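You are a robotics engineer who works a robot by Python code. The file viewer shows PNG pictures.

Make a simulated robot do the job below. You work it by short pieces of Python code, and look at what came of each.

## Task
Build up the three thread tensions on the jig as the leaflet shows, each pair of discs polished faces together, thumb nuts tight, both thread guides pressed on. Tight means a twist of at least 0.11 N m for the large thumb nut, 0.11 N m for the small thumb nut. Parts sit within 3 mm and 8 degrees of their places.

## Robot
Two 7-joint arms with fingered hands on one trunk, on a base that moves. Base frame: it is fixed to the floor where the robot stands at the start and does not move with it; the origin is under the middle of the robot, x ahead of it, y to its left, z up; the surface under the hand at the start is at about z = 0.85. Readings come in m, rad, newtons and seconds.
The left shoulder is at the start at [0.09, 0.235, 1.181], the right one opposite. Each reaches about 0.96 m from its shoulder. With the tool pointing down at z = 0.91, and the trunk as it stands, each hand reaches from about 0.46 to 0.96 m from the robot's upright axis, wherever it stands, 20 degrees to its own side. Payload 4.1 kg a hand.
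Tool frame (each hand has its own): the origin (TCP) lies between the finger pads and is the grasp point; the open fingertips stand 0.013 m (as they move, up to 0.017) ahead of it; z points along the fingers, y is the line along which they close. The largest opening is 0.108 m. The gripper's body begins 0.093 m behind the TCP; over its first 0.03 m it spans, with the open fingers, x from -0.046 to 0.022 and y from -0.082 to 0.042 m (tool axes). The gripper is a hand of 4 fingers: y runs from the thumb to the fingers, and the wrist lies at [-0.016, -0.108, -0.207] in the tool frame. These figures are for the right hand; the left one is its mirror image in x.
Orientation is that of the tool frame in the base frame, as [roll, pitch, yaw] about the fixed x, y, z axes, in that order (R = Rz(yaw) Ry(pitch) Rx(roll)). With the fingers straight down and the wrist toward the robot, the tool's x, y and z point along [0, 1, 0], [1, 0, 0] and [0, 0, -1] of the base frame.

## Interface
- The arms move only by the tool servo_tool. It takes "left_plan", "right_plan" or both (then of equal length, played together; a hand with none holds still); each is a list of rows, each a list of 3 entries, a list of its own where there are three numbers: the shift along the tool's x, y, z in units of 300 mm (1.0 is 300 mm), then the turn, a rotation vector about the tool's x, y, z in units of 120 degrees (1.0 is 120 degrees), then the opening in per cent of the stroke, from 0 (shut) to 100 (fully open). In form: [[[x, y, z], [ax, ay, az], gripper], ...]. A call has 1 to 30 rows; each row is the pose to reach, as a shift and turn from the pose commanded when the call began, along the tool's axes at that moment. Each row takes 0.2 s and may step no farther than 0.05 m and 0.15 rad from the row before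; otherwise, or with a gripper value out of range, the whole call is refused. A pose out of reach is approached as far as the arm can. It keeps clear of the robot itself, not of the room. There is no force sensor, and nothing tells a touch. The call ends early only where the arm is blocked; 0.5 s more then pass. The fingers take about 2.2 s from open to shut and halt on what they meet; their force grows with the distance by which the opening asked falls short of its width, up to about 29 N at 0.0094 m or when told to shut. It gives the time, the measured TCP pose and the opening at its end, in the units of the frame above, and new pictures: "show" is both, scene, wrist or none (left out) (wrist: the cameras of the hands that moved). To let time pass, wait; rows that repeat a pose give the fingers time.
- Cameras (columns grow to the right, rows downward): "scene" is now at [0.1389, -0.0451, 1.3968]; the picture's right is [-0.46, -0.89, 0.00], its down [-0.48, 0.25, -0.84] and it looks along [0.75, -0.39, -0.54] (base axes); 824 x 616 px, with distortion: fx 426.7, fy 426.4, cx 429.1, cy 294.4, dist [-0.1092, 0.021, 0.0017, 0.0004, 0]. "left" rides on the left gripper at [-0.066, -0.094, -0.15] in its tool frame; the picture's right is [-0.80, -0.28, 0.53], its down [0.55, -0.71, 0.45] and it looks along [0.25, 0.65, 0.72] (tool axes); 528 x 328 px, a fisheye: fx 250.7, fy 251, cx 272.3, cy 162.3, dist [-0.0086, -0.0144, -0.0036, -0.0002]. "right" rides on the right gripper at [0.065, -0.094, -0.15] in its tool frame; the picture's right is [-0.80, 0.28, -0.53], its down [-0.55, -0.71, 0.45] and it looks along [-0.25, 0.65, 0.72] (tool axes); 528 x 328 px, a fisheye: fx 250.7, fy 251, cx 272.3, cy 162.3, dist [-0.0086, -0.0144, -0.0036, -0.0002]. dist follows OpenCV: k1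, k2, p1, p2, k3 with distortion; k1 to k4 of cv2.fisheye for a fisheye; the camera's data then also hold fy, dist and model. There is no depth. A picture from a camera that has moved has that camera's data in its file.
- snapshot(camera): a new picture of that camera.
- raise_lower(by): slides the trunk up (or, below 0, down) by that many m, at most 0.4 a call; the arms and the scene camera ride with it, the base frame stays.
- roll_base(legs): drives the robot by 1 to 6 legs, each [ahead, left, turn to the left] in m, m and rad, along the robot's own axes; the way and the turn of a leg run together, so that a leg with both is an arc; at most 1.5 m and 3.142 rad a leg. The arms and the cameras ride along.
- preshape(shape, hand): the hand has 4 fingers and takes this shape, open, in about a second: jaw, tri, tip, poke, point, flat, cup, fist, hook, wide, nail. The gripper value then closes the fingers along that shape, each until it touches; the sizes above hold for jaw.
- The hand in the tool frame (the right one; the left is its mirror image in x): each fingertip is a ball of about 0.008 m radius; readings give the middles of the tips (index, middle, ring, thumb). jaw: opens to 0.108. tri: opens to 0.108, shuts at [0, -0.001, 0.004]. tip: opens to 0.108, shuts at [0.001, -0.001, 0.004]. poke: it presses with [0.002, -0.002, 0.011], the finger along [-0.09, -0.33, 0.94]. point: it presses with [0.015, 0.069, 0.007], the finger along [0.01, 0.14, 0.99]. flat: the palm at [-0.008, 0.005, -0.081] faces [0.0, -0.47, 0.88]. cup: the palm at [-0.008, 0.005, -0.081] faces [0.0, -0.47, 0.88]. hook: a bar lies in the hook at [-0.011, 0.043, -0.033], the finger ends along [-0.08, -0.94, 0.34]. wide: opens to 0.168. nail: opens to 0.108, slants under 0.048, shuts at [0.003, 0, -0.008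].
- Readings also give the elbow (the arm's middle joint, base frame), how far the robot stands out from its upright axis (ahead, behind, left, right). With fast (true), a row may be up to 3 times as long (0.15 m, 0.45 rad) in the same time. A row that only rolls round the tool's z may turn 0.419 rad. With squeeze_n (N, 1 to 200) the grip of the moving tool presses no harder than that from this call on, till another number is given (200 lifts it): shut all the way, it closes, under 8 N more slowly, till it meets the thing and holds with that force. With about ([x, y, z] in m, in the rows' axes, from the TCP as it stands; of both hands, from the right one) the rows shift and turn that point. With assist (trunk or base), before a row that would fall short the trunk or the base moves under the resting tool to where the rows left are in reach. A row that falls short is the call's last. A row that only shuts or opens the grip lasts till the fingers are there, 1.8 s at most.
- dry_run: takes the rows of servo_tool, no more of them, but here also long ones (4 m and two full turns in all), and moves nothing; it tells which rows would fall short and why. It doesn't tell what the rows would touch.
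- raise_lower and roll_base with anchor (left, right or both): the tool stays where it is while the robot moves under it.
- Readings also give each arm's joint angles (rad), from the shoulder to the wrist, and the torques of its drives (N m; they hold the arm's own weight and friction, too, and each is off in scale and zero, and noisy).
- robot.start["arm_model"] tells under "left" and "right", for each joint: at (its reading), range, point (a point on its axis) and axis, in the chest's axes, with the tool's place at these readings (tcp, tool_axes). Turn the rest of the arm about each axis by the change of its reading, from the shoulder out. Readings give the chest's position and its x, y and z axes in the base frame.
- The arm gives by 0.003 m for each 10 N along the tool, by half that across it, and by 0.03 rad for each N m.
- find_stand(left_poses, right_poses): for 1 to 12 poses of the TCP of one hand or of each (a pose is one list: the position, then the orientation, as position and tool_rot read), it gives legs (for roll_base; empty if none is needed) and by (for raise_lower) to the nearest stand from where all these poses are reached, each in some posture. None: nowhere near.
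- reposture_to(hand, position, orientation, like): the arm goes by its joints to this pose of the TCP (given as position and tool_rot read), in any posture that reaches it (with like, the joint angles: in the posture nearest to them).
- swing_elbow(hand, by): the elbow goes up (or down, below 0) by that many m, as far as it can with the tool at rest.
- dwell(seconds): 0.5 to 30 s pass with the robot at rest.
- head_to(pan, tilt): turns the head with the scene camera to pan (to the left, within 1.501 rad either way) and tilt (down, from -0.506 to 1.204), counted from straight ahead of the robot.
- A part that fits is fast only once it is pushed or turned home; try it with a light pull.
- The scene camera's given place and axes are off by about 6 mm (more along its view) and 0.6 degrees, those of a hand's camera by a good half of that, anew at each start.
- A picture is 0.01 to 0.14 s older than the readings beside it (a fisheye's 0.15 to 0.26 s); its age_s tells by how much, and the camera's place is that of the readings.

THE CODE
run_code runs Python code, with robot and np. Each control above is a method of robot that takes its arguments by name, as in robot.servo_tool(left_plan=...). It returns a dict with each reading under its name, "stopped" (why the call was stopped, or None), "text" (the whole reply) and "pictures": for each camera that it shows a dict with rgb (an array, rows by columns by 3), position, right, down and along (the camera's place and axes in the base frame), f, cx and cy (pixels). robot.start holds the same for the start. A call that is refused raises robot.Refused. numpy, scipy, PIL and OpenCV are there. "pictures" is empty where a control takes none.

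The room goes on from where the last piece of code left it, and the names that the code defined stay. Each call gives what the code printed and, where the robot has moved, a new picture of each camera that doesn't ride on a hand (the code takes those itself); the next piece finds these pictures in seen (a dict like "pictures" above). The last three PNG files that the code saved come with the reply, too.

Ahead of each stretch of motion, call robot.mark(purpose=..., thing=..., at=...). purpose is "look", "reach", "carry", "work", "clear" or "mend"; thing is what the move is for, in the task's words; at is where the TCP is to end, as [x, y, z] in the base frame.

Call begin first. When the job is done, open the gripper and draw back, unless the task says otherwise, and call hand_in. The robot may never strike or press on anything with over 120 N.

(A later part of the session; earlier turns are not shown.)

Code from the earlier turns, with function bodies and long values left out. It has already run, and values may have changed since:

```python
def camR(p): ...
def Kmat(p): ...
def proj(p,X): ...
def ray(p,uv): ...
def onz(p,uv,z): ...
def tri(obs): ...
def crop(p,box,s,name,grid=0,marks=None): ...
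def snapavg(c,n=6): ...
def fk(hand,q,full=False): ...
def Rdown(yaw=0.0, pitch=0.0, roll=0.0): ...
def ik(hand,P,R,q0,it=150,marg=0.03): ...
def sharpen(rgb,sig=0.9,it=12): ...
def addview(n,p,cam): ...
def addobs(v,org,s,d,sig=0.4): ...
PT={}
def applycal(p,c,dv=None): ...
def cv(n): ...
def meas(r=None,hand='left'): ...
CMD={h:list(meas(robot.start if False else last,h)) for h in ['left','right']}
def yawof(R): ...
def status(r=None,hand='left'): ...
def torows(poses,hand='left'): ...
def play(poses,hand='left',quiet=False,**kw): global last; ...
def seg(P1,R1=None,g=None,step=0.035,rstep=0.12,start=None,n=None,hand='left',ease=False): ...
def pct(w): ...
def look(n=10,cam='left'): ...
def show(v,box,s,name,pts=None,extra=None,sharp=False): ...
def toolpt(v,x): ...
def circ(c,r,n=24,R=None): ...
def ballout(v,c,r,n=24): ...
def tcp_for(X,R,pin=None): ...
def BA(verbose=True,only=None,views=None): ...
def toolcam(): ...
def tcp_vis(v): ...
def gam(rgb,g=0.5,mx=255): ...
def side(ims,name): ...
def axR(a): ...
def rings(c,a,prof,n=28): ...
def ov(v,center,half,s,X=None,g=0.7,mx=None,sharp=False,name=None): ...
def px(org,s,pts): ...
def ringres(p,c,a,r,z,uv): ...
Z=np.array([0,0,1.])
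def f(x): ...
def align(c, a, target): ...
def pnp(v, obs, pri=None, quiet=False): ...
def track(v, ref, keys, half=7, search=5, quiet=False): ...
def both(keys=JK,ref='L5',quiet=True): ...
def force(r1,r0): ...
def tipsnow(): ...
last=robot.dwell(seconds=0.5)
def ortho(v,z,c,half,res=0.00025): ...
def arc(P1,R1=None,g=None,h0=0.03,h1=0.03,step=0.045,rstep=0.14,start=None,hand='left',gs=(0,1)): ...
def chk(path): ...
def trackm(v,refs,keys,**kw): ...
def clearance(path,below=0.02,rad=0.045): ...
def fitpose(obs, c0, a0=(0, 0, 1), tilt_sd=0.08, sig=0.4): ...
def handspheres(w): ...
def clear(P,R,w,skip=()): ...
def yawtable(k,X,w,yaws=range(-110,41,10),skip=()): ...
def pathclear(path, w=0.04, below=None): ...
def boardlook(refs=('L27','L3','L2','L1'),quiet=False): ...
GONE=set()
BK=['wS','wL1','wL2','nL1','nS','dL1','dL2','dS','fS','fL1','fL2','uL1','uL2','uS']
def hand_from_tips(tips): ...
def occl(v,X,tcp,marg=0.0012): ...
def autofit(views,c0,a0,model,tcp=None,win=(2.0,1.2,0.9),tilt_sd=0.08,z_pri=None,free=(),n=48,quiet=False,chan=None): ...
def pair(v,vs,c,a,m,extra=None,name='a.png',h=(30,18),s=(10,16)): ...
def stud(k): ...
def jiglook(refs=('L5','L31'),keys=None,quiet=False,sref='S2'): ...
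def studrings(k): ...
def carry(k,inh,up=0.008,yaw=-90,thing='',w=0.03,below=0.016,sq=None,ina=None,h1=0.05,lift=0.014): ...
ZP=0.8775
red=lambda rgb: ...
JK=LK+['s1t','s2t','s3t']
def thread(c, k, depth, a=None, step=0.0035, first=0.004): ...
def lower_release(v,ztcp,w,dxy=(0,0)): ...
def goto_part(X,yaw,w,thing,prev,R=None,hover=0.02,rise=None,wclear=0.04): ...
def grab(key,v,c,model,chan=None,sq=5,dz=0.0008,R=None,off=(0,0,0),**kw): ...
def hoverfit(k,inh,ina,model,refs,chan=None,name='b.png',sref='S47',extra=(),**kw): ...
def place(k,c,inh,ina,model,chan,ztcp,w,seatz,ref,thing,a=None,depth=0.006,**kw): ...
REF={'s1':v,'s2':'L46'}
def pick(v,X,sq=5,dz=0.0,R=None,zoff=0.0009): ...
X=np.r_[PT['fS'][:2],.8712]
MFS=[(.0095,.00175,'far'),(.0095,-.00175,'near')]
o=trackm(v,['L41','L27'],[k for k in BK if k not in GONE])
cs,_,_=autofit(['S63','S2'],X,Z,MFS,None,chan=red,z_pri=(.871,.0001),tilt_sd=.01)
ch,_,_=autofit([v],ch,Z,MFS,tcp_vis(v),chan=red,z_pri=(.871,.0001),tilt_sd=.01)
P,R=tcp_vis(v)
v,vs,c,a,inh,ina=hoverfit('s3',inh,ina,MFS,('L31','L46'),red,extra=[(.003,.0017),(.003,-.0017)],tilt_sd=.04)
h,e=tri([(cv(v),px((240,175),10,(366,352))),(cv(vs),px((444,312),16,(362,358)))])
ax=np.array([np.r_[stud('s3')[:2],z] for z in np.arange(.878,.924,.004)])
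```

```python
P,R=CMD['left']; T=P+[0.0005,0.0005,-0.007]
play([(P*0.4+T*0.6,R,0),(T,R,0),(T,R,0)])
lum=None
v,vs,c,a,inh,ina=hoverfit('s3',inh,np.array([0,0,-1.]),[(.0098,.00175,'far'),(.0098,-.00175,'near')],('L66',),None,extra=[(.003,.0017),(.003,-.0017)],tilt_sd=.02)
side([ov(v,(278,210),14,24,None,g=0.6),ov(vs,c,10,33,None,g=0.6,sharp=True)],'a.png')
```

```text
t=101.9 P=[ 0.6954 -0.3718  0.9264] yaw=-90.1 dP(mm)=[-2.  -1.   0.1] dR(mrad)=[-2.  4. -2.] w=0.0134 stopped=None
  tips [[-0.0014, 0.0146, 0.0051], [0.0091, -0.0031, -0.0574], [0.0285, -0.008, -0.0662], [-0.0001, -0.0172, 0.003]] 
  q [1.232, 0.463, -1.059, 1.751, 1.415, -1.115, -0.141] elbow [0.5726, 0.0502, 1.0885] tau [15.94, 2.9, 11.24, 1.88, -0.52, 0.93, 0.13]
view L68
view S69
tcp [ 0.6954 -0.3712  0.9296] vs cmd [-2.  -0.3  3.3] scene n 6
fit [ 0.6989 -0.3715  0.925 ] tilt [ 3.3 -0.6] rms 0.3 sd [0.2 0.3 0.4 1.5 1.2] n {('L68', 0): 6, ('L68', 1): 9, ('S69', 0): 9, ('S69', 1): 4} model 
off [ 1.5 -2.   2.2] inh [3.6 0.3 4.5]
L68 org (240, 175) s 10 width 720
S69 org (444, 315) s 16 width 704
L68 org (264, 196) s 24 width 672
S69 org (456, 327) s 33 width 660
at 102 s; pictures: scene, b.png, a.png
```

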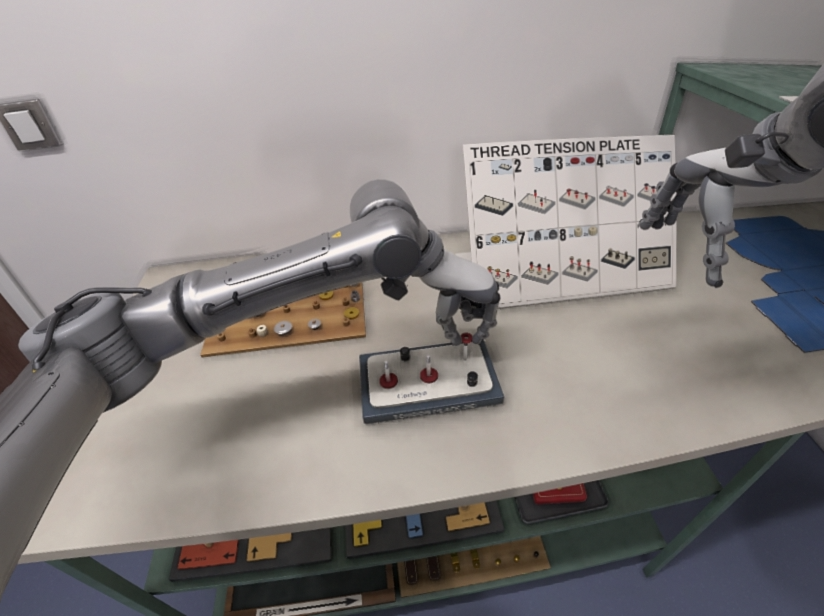

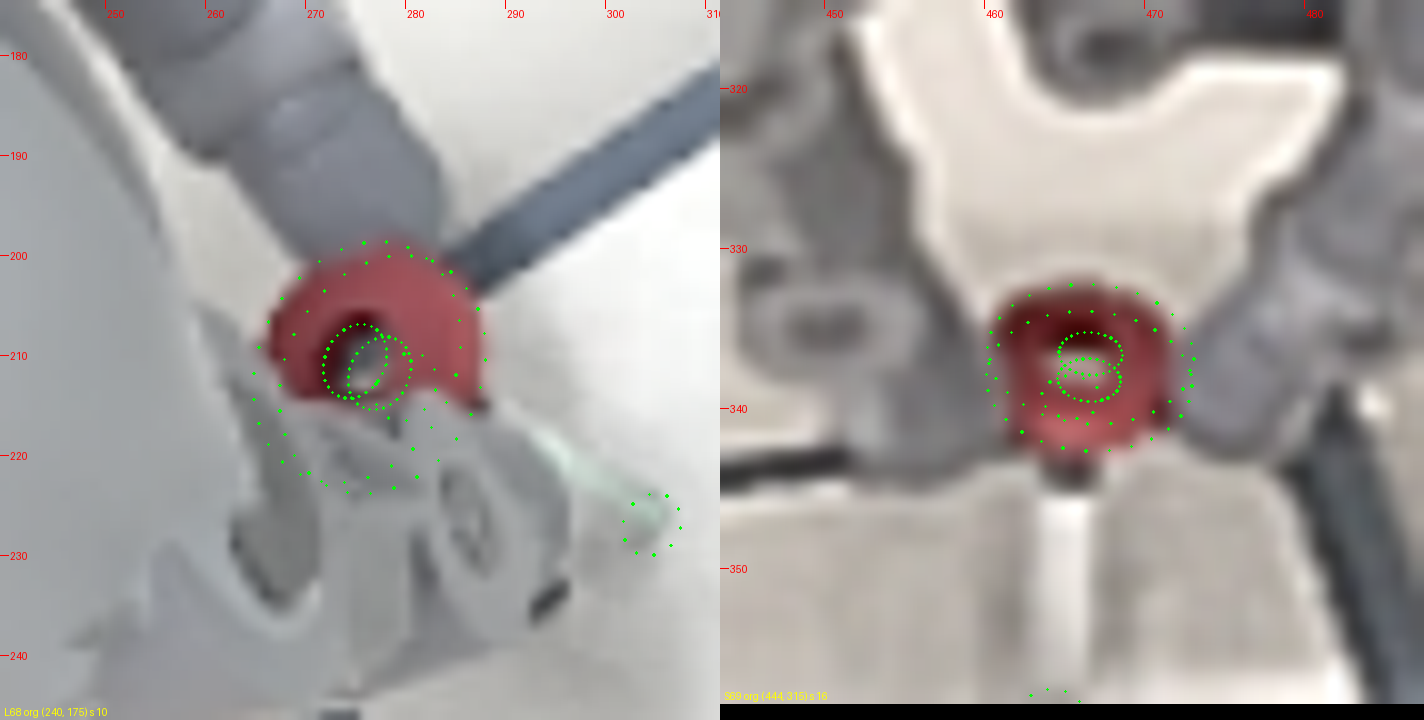

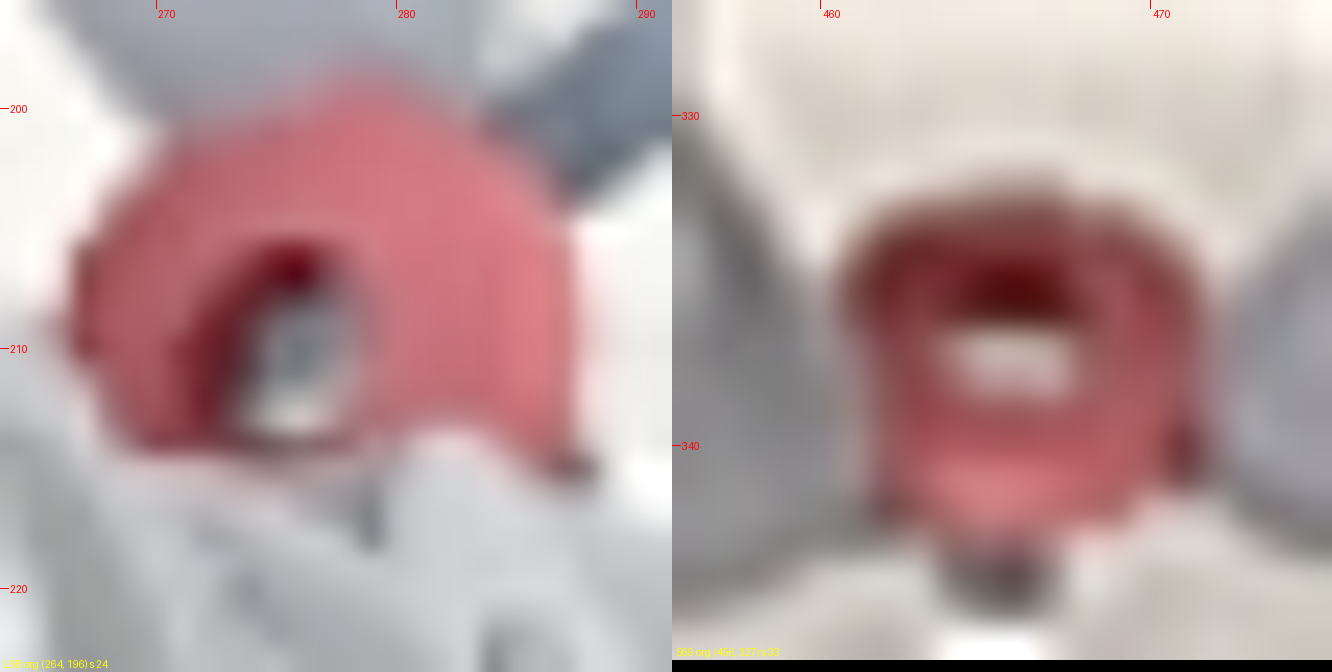

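```python
u1=px((264,196),24,(303,366)); u2=px((456,327),33,(340,365))
h,e=tri([(cv(v),u1),(cv(vs),u2)]); P,R=tcp_vis(v); print(h,e,(h-stud('s3'))*1000,R.T@(h-P))
for z in (.925,.926,.927,.928): print(z,(onz(cv(v),u1,z)[0]-stud('s3'))*1000,(onz(cv(vs),u2,z)[0]-stud('s3'))*1000)
```

```text
[ 0.6977 -0.3702  0.9269] [array([0.63, 0.33]), array([ 0.2, -0.3])] [ 0.3094 -0.7445  4.0636] [ 0.0023 -0.001   0.0027]
0.925 [ 1.4969 -2.4502  2.2   ] [ 1.4901 -0.7345  2.2   ]
0.926 [ 1.0766 -1.8333  3.2   ] [ 0.5473 -0.5109  3.2   ]
0.927 [ 0.6563 -1.2164  4.2   ] [-0.3955 -0.2874  4.2   ]
0.928 [ 0.2359 -0.5995  5.2   ] [-1.3382 -0.0639  5.2   ]
at 102 s; pictures: none, as the robot has not moved
```

```python
c=np.array([0.6978,-0.3699,0.9267])
robot.mark(purpose='carry',thing='small felt washer',at=[0.695,-0.371,0.892])
play(thread(c,'s3',0.008,step=0.003))
v,vs=jiglook(refs=('L68',),sref='S47',quiet=True)
P,R=tcp_vis(v); c2=P+R@np.array([.0023,-.001,.0028]); print((c2-stud('s3'))*1000)
pair(v,vs,c2,Z,[(.0098,.00175),(.0098,-.00175)],studrings('s3'),h=(22,14),s=(12,18))
```

```text
t=103.5 P=[ 0.6946 -0.3705  0.9154] yaw=-90.1 dP(mm)=[-2.4 -0.1  1. ] dR(mrad)=[ 1.  4. -2.] w=0.0154 stopped=None
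  tips [[-0.0005, 0.0129, 0.0038], [0.0094, -0.0035, -0.0572], [0.0285, -0.008, -0.0662], [-0.0001, -0.0172, 0.003]] 
  q [1.215, 0.461, -1.07, 1.749, 1.401, -1.105, -0.147] elbow [0.571, 0.0502, 1.0808] tau [15.15, 1.9, 11.38, 1.4, -0.52, 1.02, 0.18]
view L70
view S71
tcp [ 0.6947 -0.3701  0.9183] vs cmd [-2.3  0.3  3.9] scene n 7
[-0.436   0.3096 -7.2783]
L70 org (254, 189) s 12 width 528
S71 org (451, 328) s 18 width 504
at 104 s; pictures: scene, a.png
```

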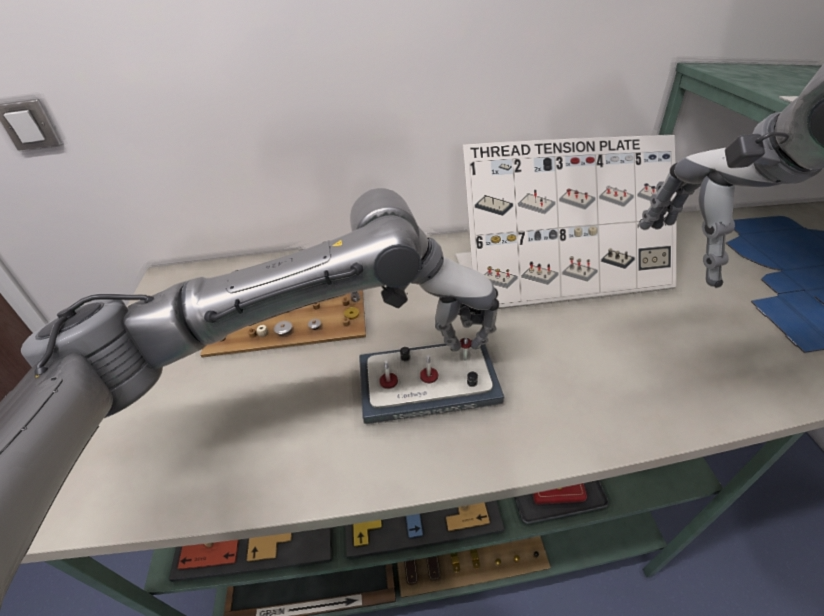

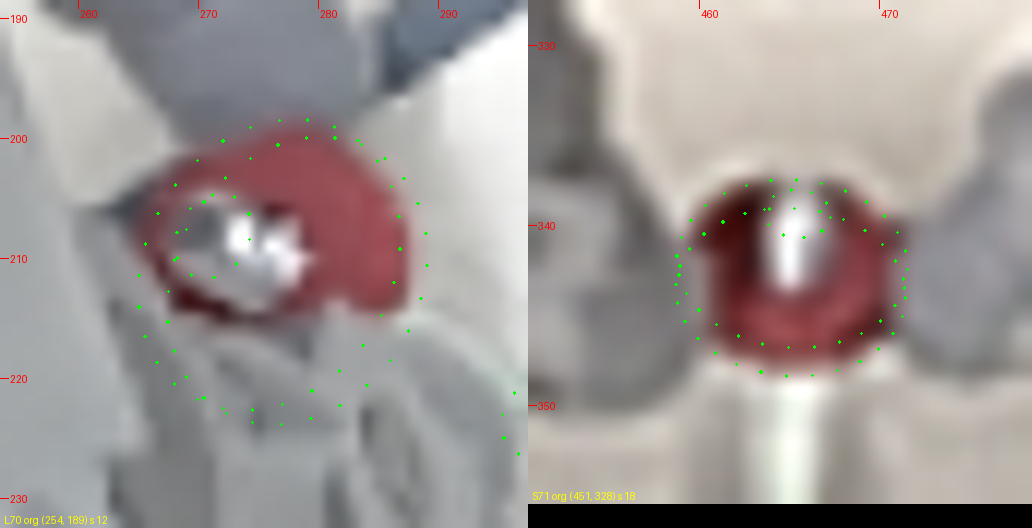

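```python
lower_release(v,0.8925,0.031,(0.0003,-0.0003))
v,vs=jiglook(refs=(v,),sref='S47',quiet=True)
seat=np.r_[stud('s3')[:2],ZP+.002]
pair(v,vs,seat,Z,[(.0098,.00175),(.0098,-.00175)],None,h=(22,14),s=(10,16),name='c.png')
c3,a3,m=autofit([v,vs],seat,Z,MFS,tcp_vis(v),chan=red,win=(3,2,1)); print('seat off',((c3-seat)*1000).round(1))
assert abs(c3[2]-seat[2])<0.003
X=np.r_[PT['dL1'][:2],.869]
goto_part(X,-55,.047,'large lower tension disc','s3',wclear=0.031)
v,vs=boardlook(refs=('L41','L27'),quiet=False)
side([ov(v,X,30,13,None,g=1),ov(vs,X,16,24,None,sharp=True,g=1)],'a.png')
```

```text
t=106.2 P=[ 0.6965 -0.3707  0.8895] yaw=-90.2 dP(mm)=[-0.8 -0.   0.9] dR(mrad)=[-1.  7. -3.] w=0.0324 stopped=None
  tips [[0.0001, 0.0237, 0.0045], [0.0096, -0.0029, -0.0503], [0.0269, -0.0079, -0.0601], [0.002, -0.0238, 0.0029]] 
  q [1.183, 0.445, -1.093, 1.726, 1.374, -1.08, -0.171] elbow [0.565, 0.0512, 1.0637] tau [15.27, 0.89, 9.73, 3.13, -0.48, 0.77, 0.14]
view L72
view S73
tcp [ 0.6963 -0.3706  0.8928] vs cmd [-0.9  0.1  4.2] scene n 5
L72 org (262, 192) s 10 width 440
S73 org (450, 344) s 16 width 448
fit [ 0.6988 -0.3714  0.8786] tilt [ 9.9 -4.2] rms 0.37 sd [0.2 0.3 0.4 1.3 1.4] n {('L72', 0): 16, ('L72', 1): 14, ('S73', 0): 9, ('S73', 1): 9} model 
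seat off [ 1.4 -1.9 -0.9]
{'s1t': 65, 's2t': 20, 's3t': 9}
21 every row is in reach
t=110.8 P=[ 0.8759 -0.0089  0.891 ] yaw=-55.3 dP(mm)=[-1.8 -0.1 -0.5] dR(mrad)=[-2.  4. -5.] w=0.0446 stopped=None
  tips [[-0.0001, 0.0309, 0.0042], [0.0102, -0.0034, -0.0503], [0.0269, -0.0079, -0.0601], [0.0031, -0.0314, 0.0038]] 
  q [1.042, 0.885, -0.878, 1.405, 1.532, -1.052, -0.372] elbow [0.5011, 0.2155, 1.0929] tau [16.45, 8.15, 10.02, 2.59, -0.51, 0.98, 0.19]
view L74
L74 dv [-0.2  0.9  0.1 -0.4  0.3 -0.1] res {'wL2': [-0.0, -0.1], 'nL1': [-0.0, 0.1], 'nS': [0.2, 0.2], 'dS': [-0.9, -0.1], 'uS': [0.2, -0.0], 'wS': [0.0, -0.2], 'wL1': [0.0, 0.0]}
view S75
tcp [ 0.8756 -0.0075  0.8926] vs cmd [-2.1  1.3  1.1]
L74 org (260, 186) s 13 width 780
S75 org (240, 293) s 24 width 768
at 111 s; pictures: scene, c.png, a.png
```

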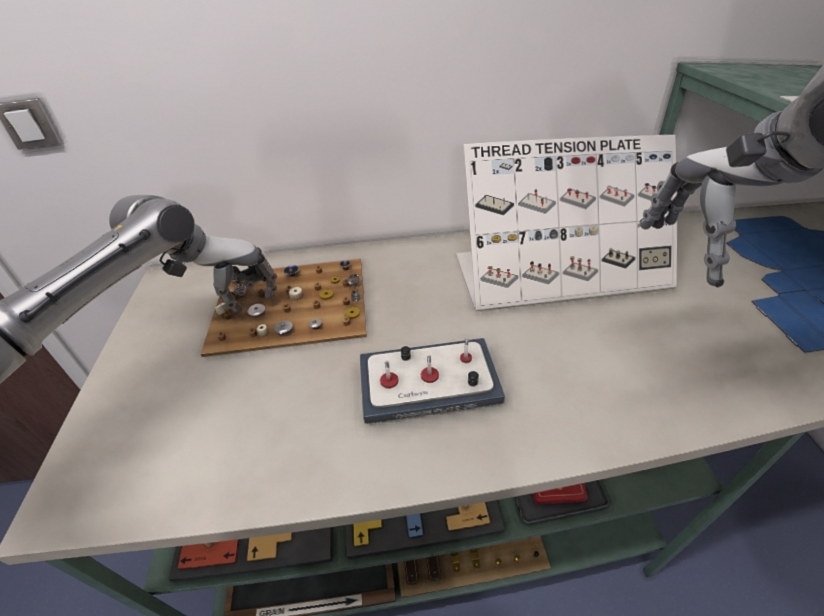

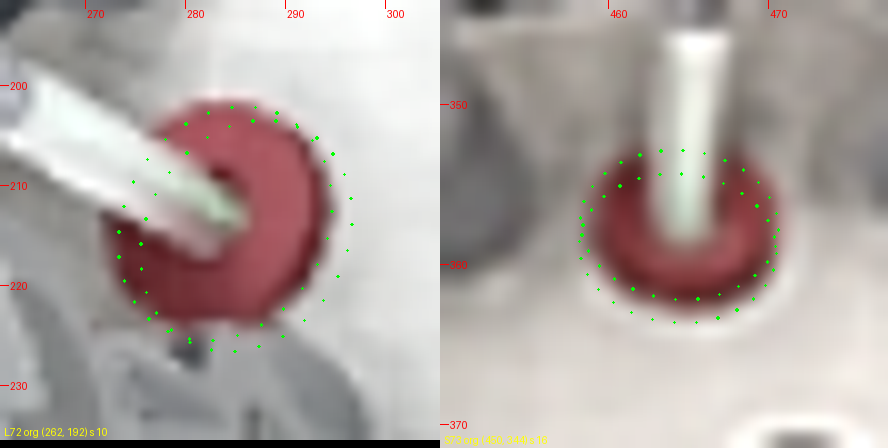

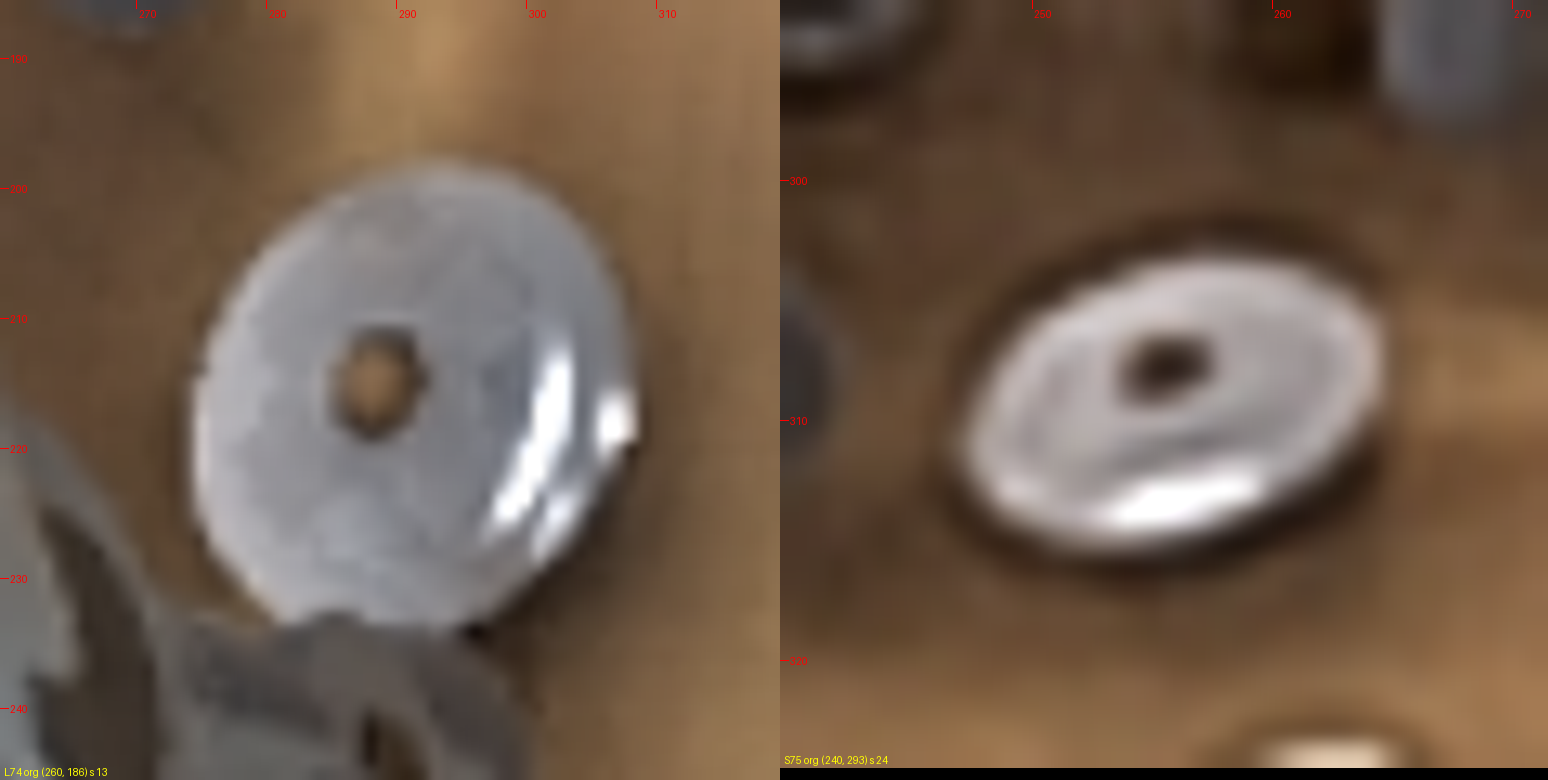

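```python
MD=[(.0157,0,'all'),(.0034,.0045,'all',('left',))]
c,a,m=autofit([v,vs,'L3','L41'][:2],X,Z,MD,tcp_vis(v),free=[(0,0),(1,0),(1,1)],tilt_sd=.05)
c_,a_,m_=autofit(['L74','S75','L3','L41','L2'],X,Z,MD,None,free=[(0,0),(1,0),(1,1)],tilt_sd=.05)
pair(v,vs,c,a,m,h=(24,15),s=(12,19))
side([ov(vv,c_,22,10,rings(c_,a_,m_)) for vv in ['L3','L41']],'b.png')
```

```text
fit [ 0.8758 -0.0069  0.8704] tilt [-0.8 -0.3] rms 0.23 sd [0.2 0.1 0.3 0.7 0.6] n {('L74', 0): 42, ('L74', 1): 14, ('S75', 0): 28} model [[16.0, 0.0], [3.6, 3.7]]
fit [ 0.8761 -0.007   0.8698] tilt [-0.6 -1. ] rms 0.27 sd [0.1 0.  0.1 0.4 0.3] n {('L74', 0): 44, ('L74', 1): 14, ('S75', 0): 28, ('L3', 0): 42, ('L3', 1): 12, ('L41', 0): 46, ('L41', 1): 14, ('L2', 0): 47, ('L2', 1): 14} model [[16.0, 0.0], [3.5, 3.4]]
L74 org (266, 192) s 12 width 576
S75 org (240, 294) s 19 width 570
L3 org (145, 220) s 10 width 440
L41 org (332, 210) s 10 width 440
at 111 s; pictures: a.png, b.png
```

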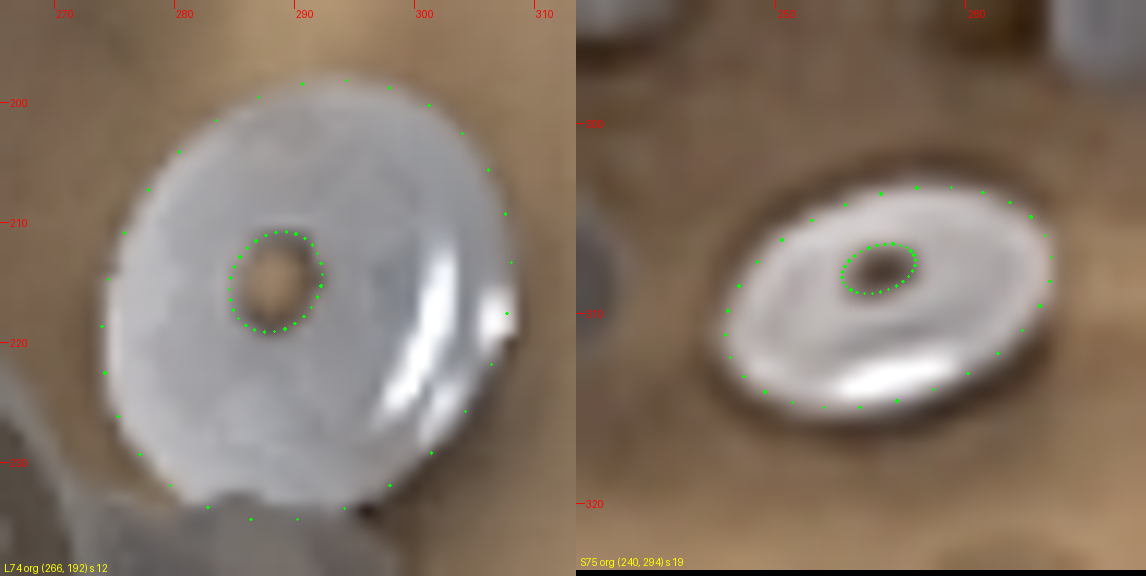

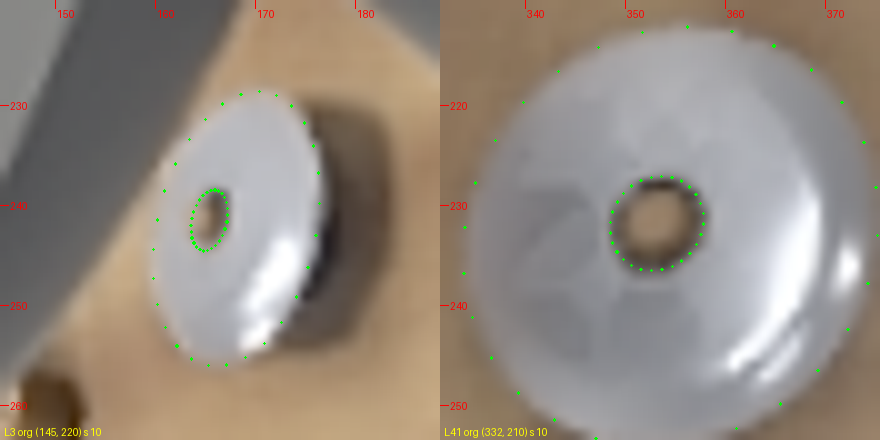

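```python
MD=[(.016,0,'all'),(.0035,.0036,'all',('left',))]
def carry(k,inh,up=0.008,yaw=-90,thing='',w=0.03,below=0.016,sq=None,ina=None,h1=0.05,lift=0.014):
    R=Rdown(yaw)
    if ina is not None: R=axR(R@ina).T@R
    T=stud(k)+[0,0,up]-R@inh
    robot.mark(purpose='carry',thing=thing,at=T.tolist())
    P0=CMD['left'][0]
    path=seg(P0+[0,0,lift],n=2)
    path+=arc(T-OFFS[k],R,h0=0.09,h1=h1,start=path[-1])
    path+=[(path[-1][0]-[0,0,.0002],R,path[-1][2])]
    pc=pathclear(path,w,below); pc[k+'t']=pathclear(path,w)[k+'t']; print(pc)
    assert chk(path) and min(pc.values())>3
    play(path,**({'squeeze_n':sq} if sq else {}))
OFFS={'s1':np.array([-.0014,0,.002]),'s2':np.array([-.001,.0004,.0022]),'s3':np.array([-.002,-.0002,.0032])}
inh,ina=grab('dL1',v,c,MD,None,dz=0,off=(0,0,.0003))
assert np.linalg.norm(inh-[0,-.001,.004])<0.004 and last['left_grip_width']>0.018 and ina[2]<-0.985
carry('s2',inh,up=0.006,thing='large lower tension disc')
v,vs,c,a,inh,ina=hoverfit('s2',inh,ina,MD,(REF['s2'],),None)
```

```text
t=113.4 P=[ 0.8762 -0.0092  0.8734] yaw=-55.3 dP(mm)=[-1.7 -0.  -0.4] dR(mrad)=[-2.  4. -5.] w=0.0261 stopped=None
  tips [[-0.0004, 0.0205, 0.0044], [0.0091, -0.0041, -0.0548], [0.0269, -0.0074, -0.0645], [0.001, -0.0214, 0.0028]] 
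  q [1.021, 0.869, -0.881, 1.391, 1.518, -1.031, -0.386] elbow [0.5011, 0.2109, 1.0829] tau [16.98, 8.04, 10.12, 2.55, -0.48, 0.9, 0.15]
view L76
view S77
tcp [ 0.8757 -0.0082  0.8743] vs cmd [-2.2  1.   0.5] n 9 target in tool [ 0.8 -1.   3.6]
fit [ 0.8764 -0.0073  0.8702] tilt [-0.8 -1. ] rms 0.25 sd [0.2 0.1 0.3 0.5 0.8] n {('L76', 0): 24, ('L76', 1): 14, ('S77', 0): 19} model 
in hand [ 1.1 -0.3  4.1] [-0.0243  0.0073 -0.9997]
L76 org (254, 186) s 10 width 480
S77 org (241, 293) s 16 width 480
{'s1t': 23, 's2t': 12, 's3t': 32}
20 every row is in reach
t=117.5 P=[ 0.6713 -0.3092  0.9318] yaw=-89.8 dP(mm)=[-0.1 -0.   1.3] dR(mrad)=[-3.  2.  3.] w=0.0261 stopped=None
  tips [[-0.0004, 0.0205, 0.0044], [0.0089, -0.0038, -0.0619], [0.0274, -0.0057, -0.069], [0.0011, -0.0209, 0.0032]] 
  q [1.161, 0.618, -1.021, 1.95, 1.421, -1.134, -0.106] elbow [0.5534, 0.1167, 1.0799] tau [14.67, 2.09, 10.47, 1.82, -0.6, 1.01, 0.1]
view L78
view S79
tcp [ 0.6703 -0.3093  0.9328] vs cmd [-1.1 -0.1  2.3] scene n 8
fit [ 0.671  -0.3092  0.9296] tilt [0.  1.6] rms 0.34 sd [0.2 0.2 0.3 0.7 0.9] n {('L78', 0): 19, ('L78', 1): 12, ('S79', 0): 13} model 
off [-0.4 -0.8  6.8] inh [ 0.8 -0.1  3.3]
L78 org (242, 173) s 10 width 720
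S79 org (406, 330) s 16 width 704
at 118 s; pictures: scene, a.png, b.png
```

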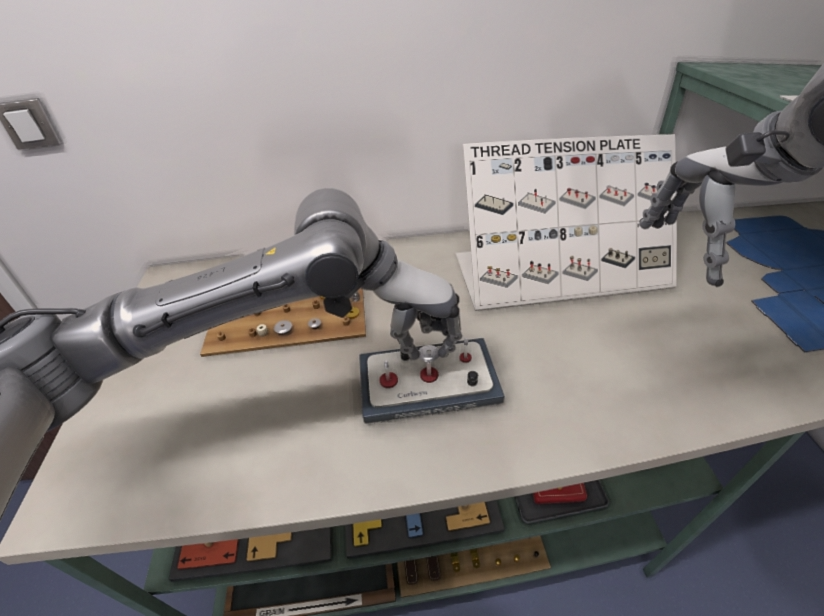

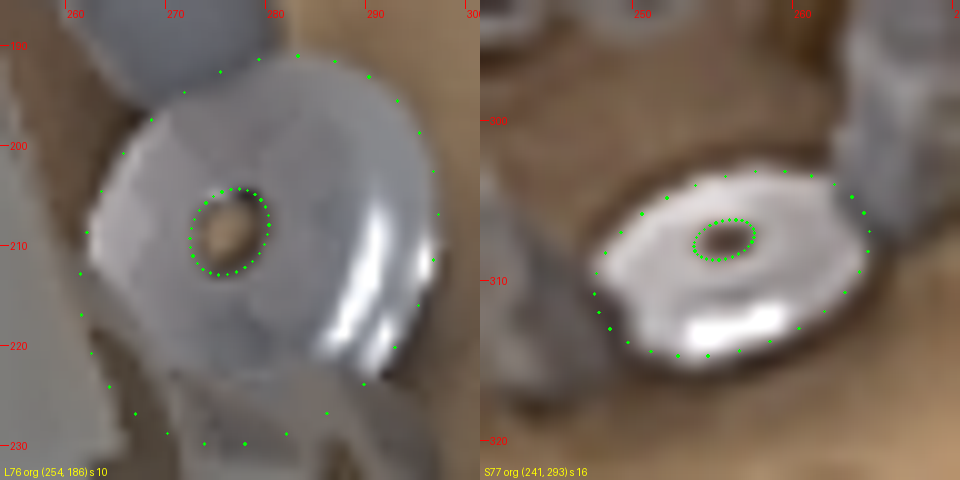

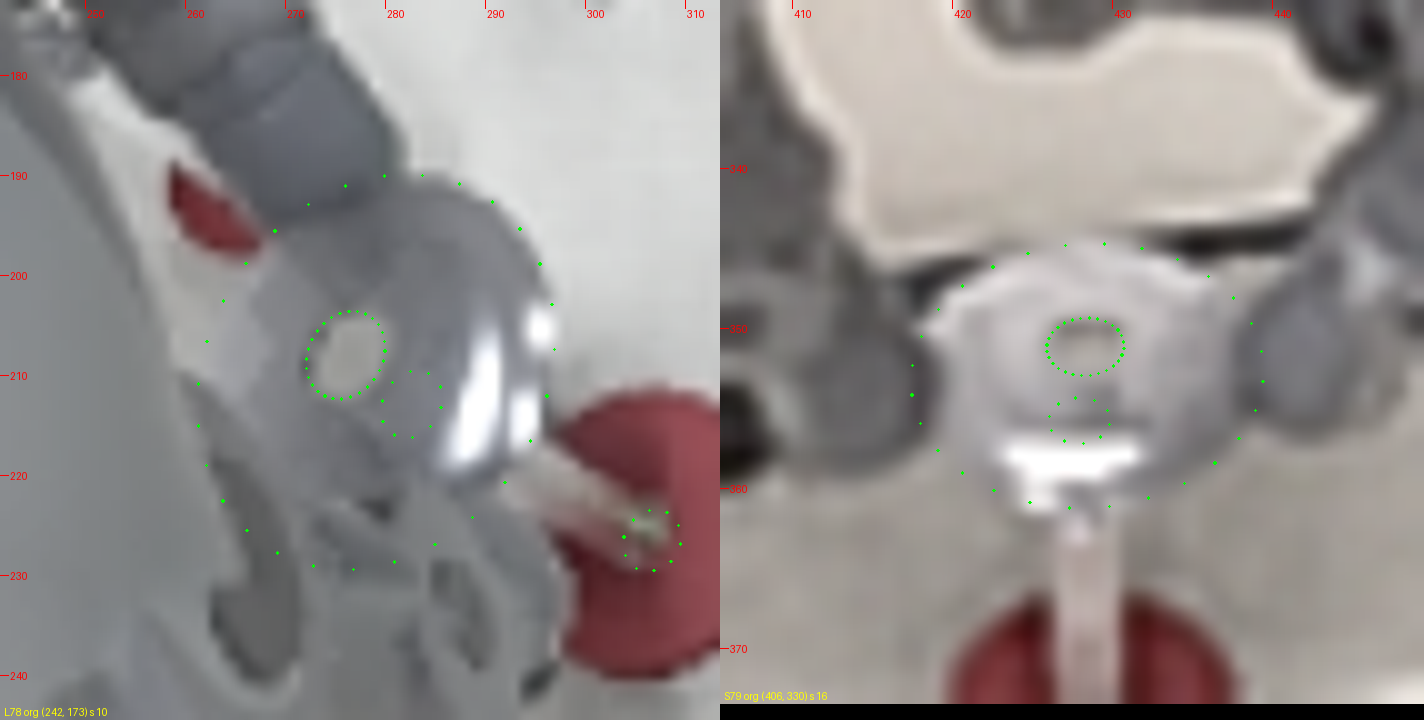

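```python
MD1=MD[:1]
v,vs,c3=place('s2',c,inh,ina,MD1,None,0.8925,0.043,ZP+.0045,v,'large lower tension disc',depth=0.009)
```

```text
t=118.9 P=[ 0.6709 -0.3086  0.9159] yaw=-89.8 dP(mm)=[-0.9 -0.2  1.1] dR(mrad)=[-3.  2.  3.] w=0.0261 stopped=None
  tips [[-0.0004, 0.0205, 0.0044], [0.0089, -0.0038, -0.0619], [0.0274, -0.0057, -0.069], [0.0011, -0.0209, 0.0032]] 
  q [1.136, 0.614, -1.035, 1.944, 1.398, -1.121, -0.117] elbow [0.5544, 0.1163, 1.0736] tau [14.73, 2.47, 11.0, 1.83, -0.51, 1.0, 0.11]
view L80
view S81
tcp [ 0.6698 -0.3081  0.9175] vs cmd [-2.   0.3  2.7] scene n 8
fit [ 0.6711 -0.3087  0.9135] tilt [-0.6 -0. ] rms 0.24 sd [0.2 0.2 0.3 0.7 1. ] n {('L80', 0): 23, ('S81', 0): 18} model 
off [-0.3 -0.2 -9.3] moved in hand [0.5 0.6 0.8] tilt change 1.6
L80 org (252, 183) s 10 width 520
S81 org (412, 344) s 16 width 512
t=121.6 P=[ 0.6705 -0.3088  0.89  ] yaw=-89.8 dP(mm)=[-1.5 -0.5  0.2] dR(mrad)=[-3.  2.  3.] w=0.0405 stopped=None
  tips [[-0.0001, 0.0296, 0.0045], [0.0097, -0.0037, -0.0511], [0.0274, -0.0079, -0.06], [0.0018, -0.03, 0.0031]] 
  q [1.103, 0.602, -1.059, 1.927, 1.363, -1.096, -0.14] elbow [0.5449, 0.1173, 1.0595] tau [14.24, 1.52, 9.05, 2.86, -0.12, 0.55, 0.16]
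view L82
view S83
tcp [ 0.6706 -0.308   0.8916] vs cmd [-1.4  0.2  1.9] scene n 8
fit [ 0.6712 -0.3085  0.8819] tilt [ 0.1 -0.2] rms 0.34 sd [0.1 0.2 0.3 0.7 0.6] n {('L82', 0): 36, ('S83', 0): 25} model 
seat off [-0.3 -0.1 -0.1]
L82 org (256, 185) s 10 width 520
S83 org (412, 357) s 16 width 512
at 122 s; pictures: scene, a.png, b.png
```

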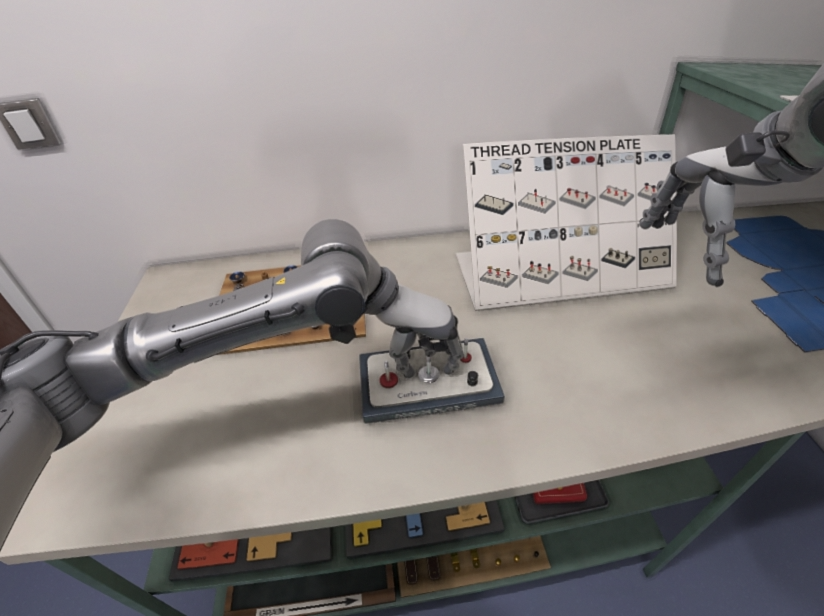

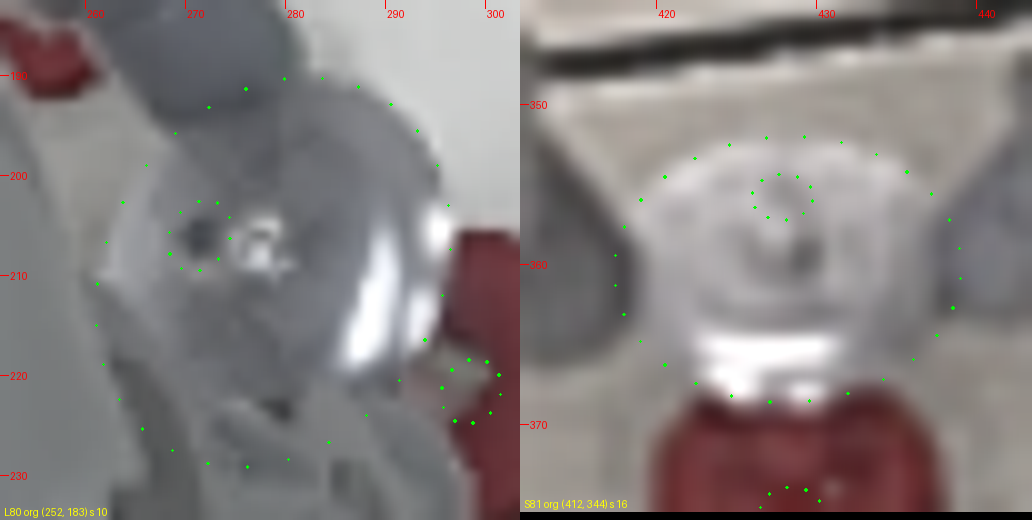

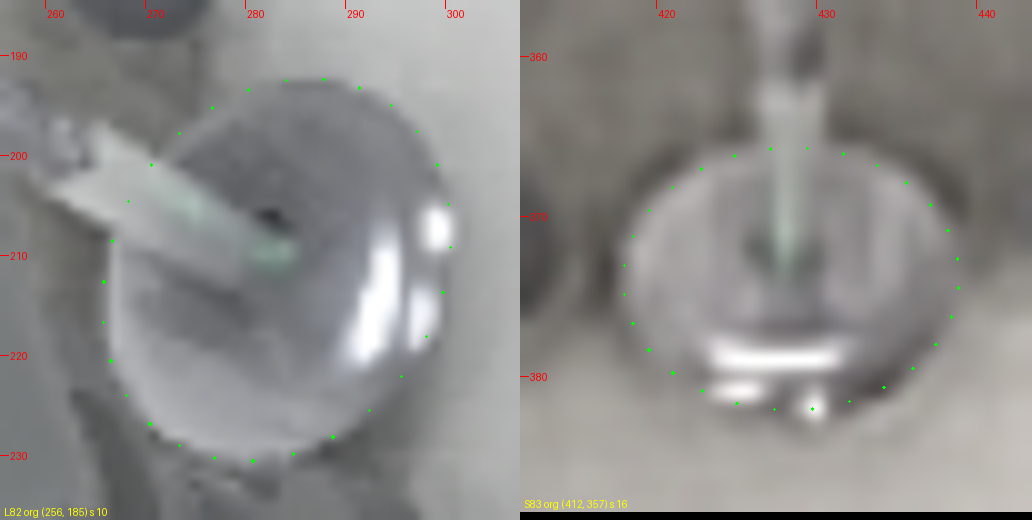

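```python
def fetch(key,k,yaw,w,model,thing,z,refs,chan=None,off=(0,0,0),wmin=0.015,wclear=0.043,up=0.006,sq=5,h1=0.05,**kw):
    X=np.r_[PT[key][:2],z]
    goto_part(X,yaw,w,thing,None,wclear=wclear)
    v,vs=boardlook(refs=refs,quiet=True)
    c,a,m=autofit([v,vs],X,Z,model,tcp_vis(v),chan=chan,z_pri=(z,.0005),tilt_sd=.06); print('vs map',((c-X)*1000).round(1))
    pair(v,vs,c,a,m,h=(24,15),s=(10,16),name='c.png')
    assert np.linalg.norm(c-X)<0.0025 and a[2]>0.995,'look first'
    inh,ina=grab(key,v,c,model,chan,dz=0,off=off,sq=sq,z_pri=(z,.001))
    assert np.linalg.norm(inh-[0,-.001,.004]+[0,0,-off[2]])<0.004 and last['left_grip_width']>wmin and ina[2]<-0.985,'grip'
    carry(k,inh,up=up,thing=thing,h1=h1)
    return hoverfit(k,inh,ina,model,(REF[k],),chan,**kw)
v,vs,c,a,inh,ina=fetch('dL2','s1',-35,.047,MD,'large lower tension disc',.870,('L41','L27','L3'),off=(0,0,.0003))
```

```text
{'s1t': 6, 's2t': 10, 's3t': 21}
16 every row is in reach
t=125.2 P=[ 0.8211 -0.0653  0.8937] yaw=-35.0 dP(mm)=[-2.8  1.5  1.2] dR(mrad)=[2. 4. 0.] w=0.0435 stopped=None
  tips [[-0.0001, 0.0296, 0.0045], [0.0103, -0.0041, -0.0515], [0.0274, -0.0079, -0.06], [0.0032, -0.0305, 0.0034]] 
  q [0.948, 0.925, -0.935, 1.81, 1.038, -1.045, 0.435] elbow [0.4788, 0.2322, 1.0735] tau [15.71, 6.94, 11.36, 2.15, -0.88, 1.07, 0.17]
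view L84
view S85
tcp [ 0.8211 -0.0654  0.8945] vs cmd [-2.8  1.4  2. ]
fit [ 0.8218 -0.0648  0.8703] tilt [-0.8 -1.4] rms 0.26 sd [0.2 0.1 0.3 0.5 0.6] n {('L84', 0): 43, ('L84', 1): 14, ('S85', 0): 27} model 
vs map [-0.5 -0.1  0.3]
L84 org (267, 192) s 10 width 480
S85 org (267, 310) s 16 width 480
t=127.8 P=[ 0.8232 -0.0675  0.8746] yaw=-35.0 dP(mm)=[-1.8 -0.4  0.9] dR(mrad)=[2. 4. 0.] w=0.0281 stopped=None
  tips [[-0.0011, 0.0205, 0.0035], [0.0102, -0.0042, -0.0572], [0.0273, -0.0062, -0.0647], [0.0011, -0.0231, 0.0033]] 
  q [0.925, 0.906, -0.946, 1.789, 1.012, -1.021, 0.428] elbow [0.4742, 0.2257, 1.0603] tau [16.0, 6.54, 10.87, 2.3, -0.92, 0.88, 0.14]
view L86
view S87
tcp [ 0.8226 -0.0652  0.8756] vs cmd [-2.4  1.9  1.9] n 6 target in tool [-0.1 -0.8  5. ]
fit [ 0.8216 -0.0654  0.8713] tilt [-1.3  0.8] rms 0.21 sd [0.3 0.1 0.4 0.5 0.8] n {('L86', 0): 26, ('L86', 1): 14, ('S87', 0): 18} model 
in hand [-0.7 -0.7  4.3] [-0.0015 -0.0284 -0.9996]
L86 org (256, 185) s 10 width 480
S87 org (267, 310) s 16 width 480
{'s1t': 12, 's2t': 25, 's3t': 85}
17 every row is in reach
t=131.3 P=[ 0.6706 -0.2466  0.9319] yaw=-89.8 dP(mm)=[-0.7  0.5  1. ] dR(mrad)=[3. 0. 3.] w=0.0281 stopped=None
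  tips [[-0.0011, 0.0205, 0.0035], [0.0102, -0.0036, -0.0628], [0.0263, -0.005, -0.0694], [0.0011, -0.0231, 0.0033]] 
  q [1.108, 0.761, -0.976, 2.026, 1.494, -1.14, -0.183] elbow [0.5333, 0.1689, 1.088] tau [15.05, 3.39, 10.87, 1.77, -0.59, 1.08, 0.19]
view L88
view S89
tcp [ 0.6693 -0.2456  0.9351] vs cmd [-2.   1.5  4.3] scene n 6
fit [ 0.6675 -0.2445  0.9322] tilt [5.5 3.8] rms 0.42 sd [0.2 0.3 0.5 0.9 0.8] n {('L88', 0): 25, ('L88', 1): 13, ('S89', 0): 14} model 
off [-1.8  2.   9.4] inh [-1.9 -1.2  3. ]
L88 org (245, 172) s 10 width 720
S89 org (361, 335) s 16 width 704
at 131 s; pictures: scene, c.png, a.png, b.png
```

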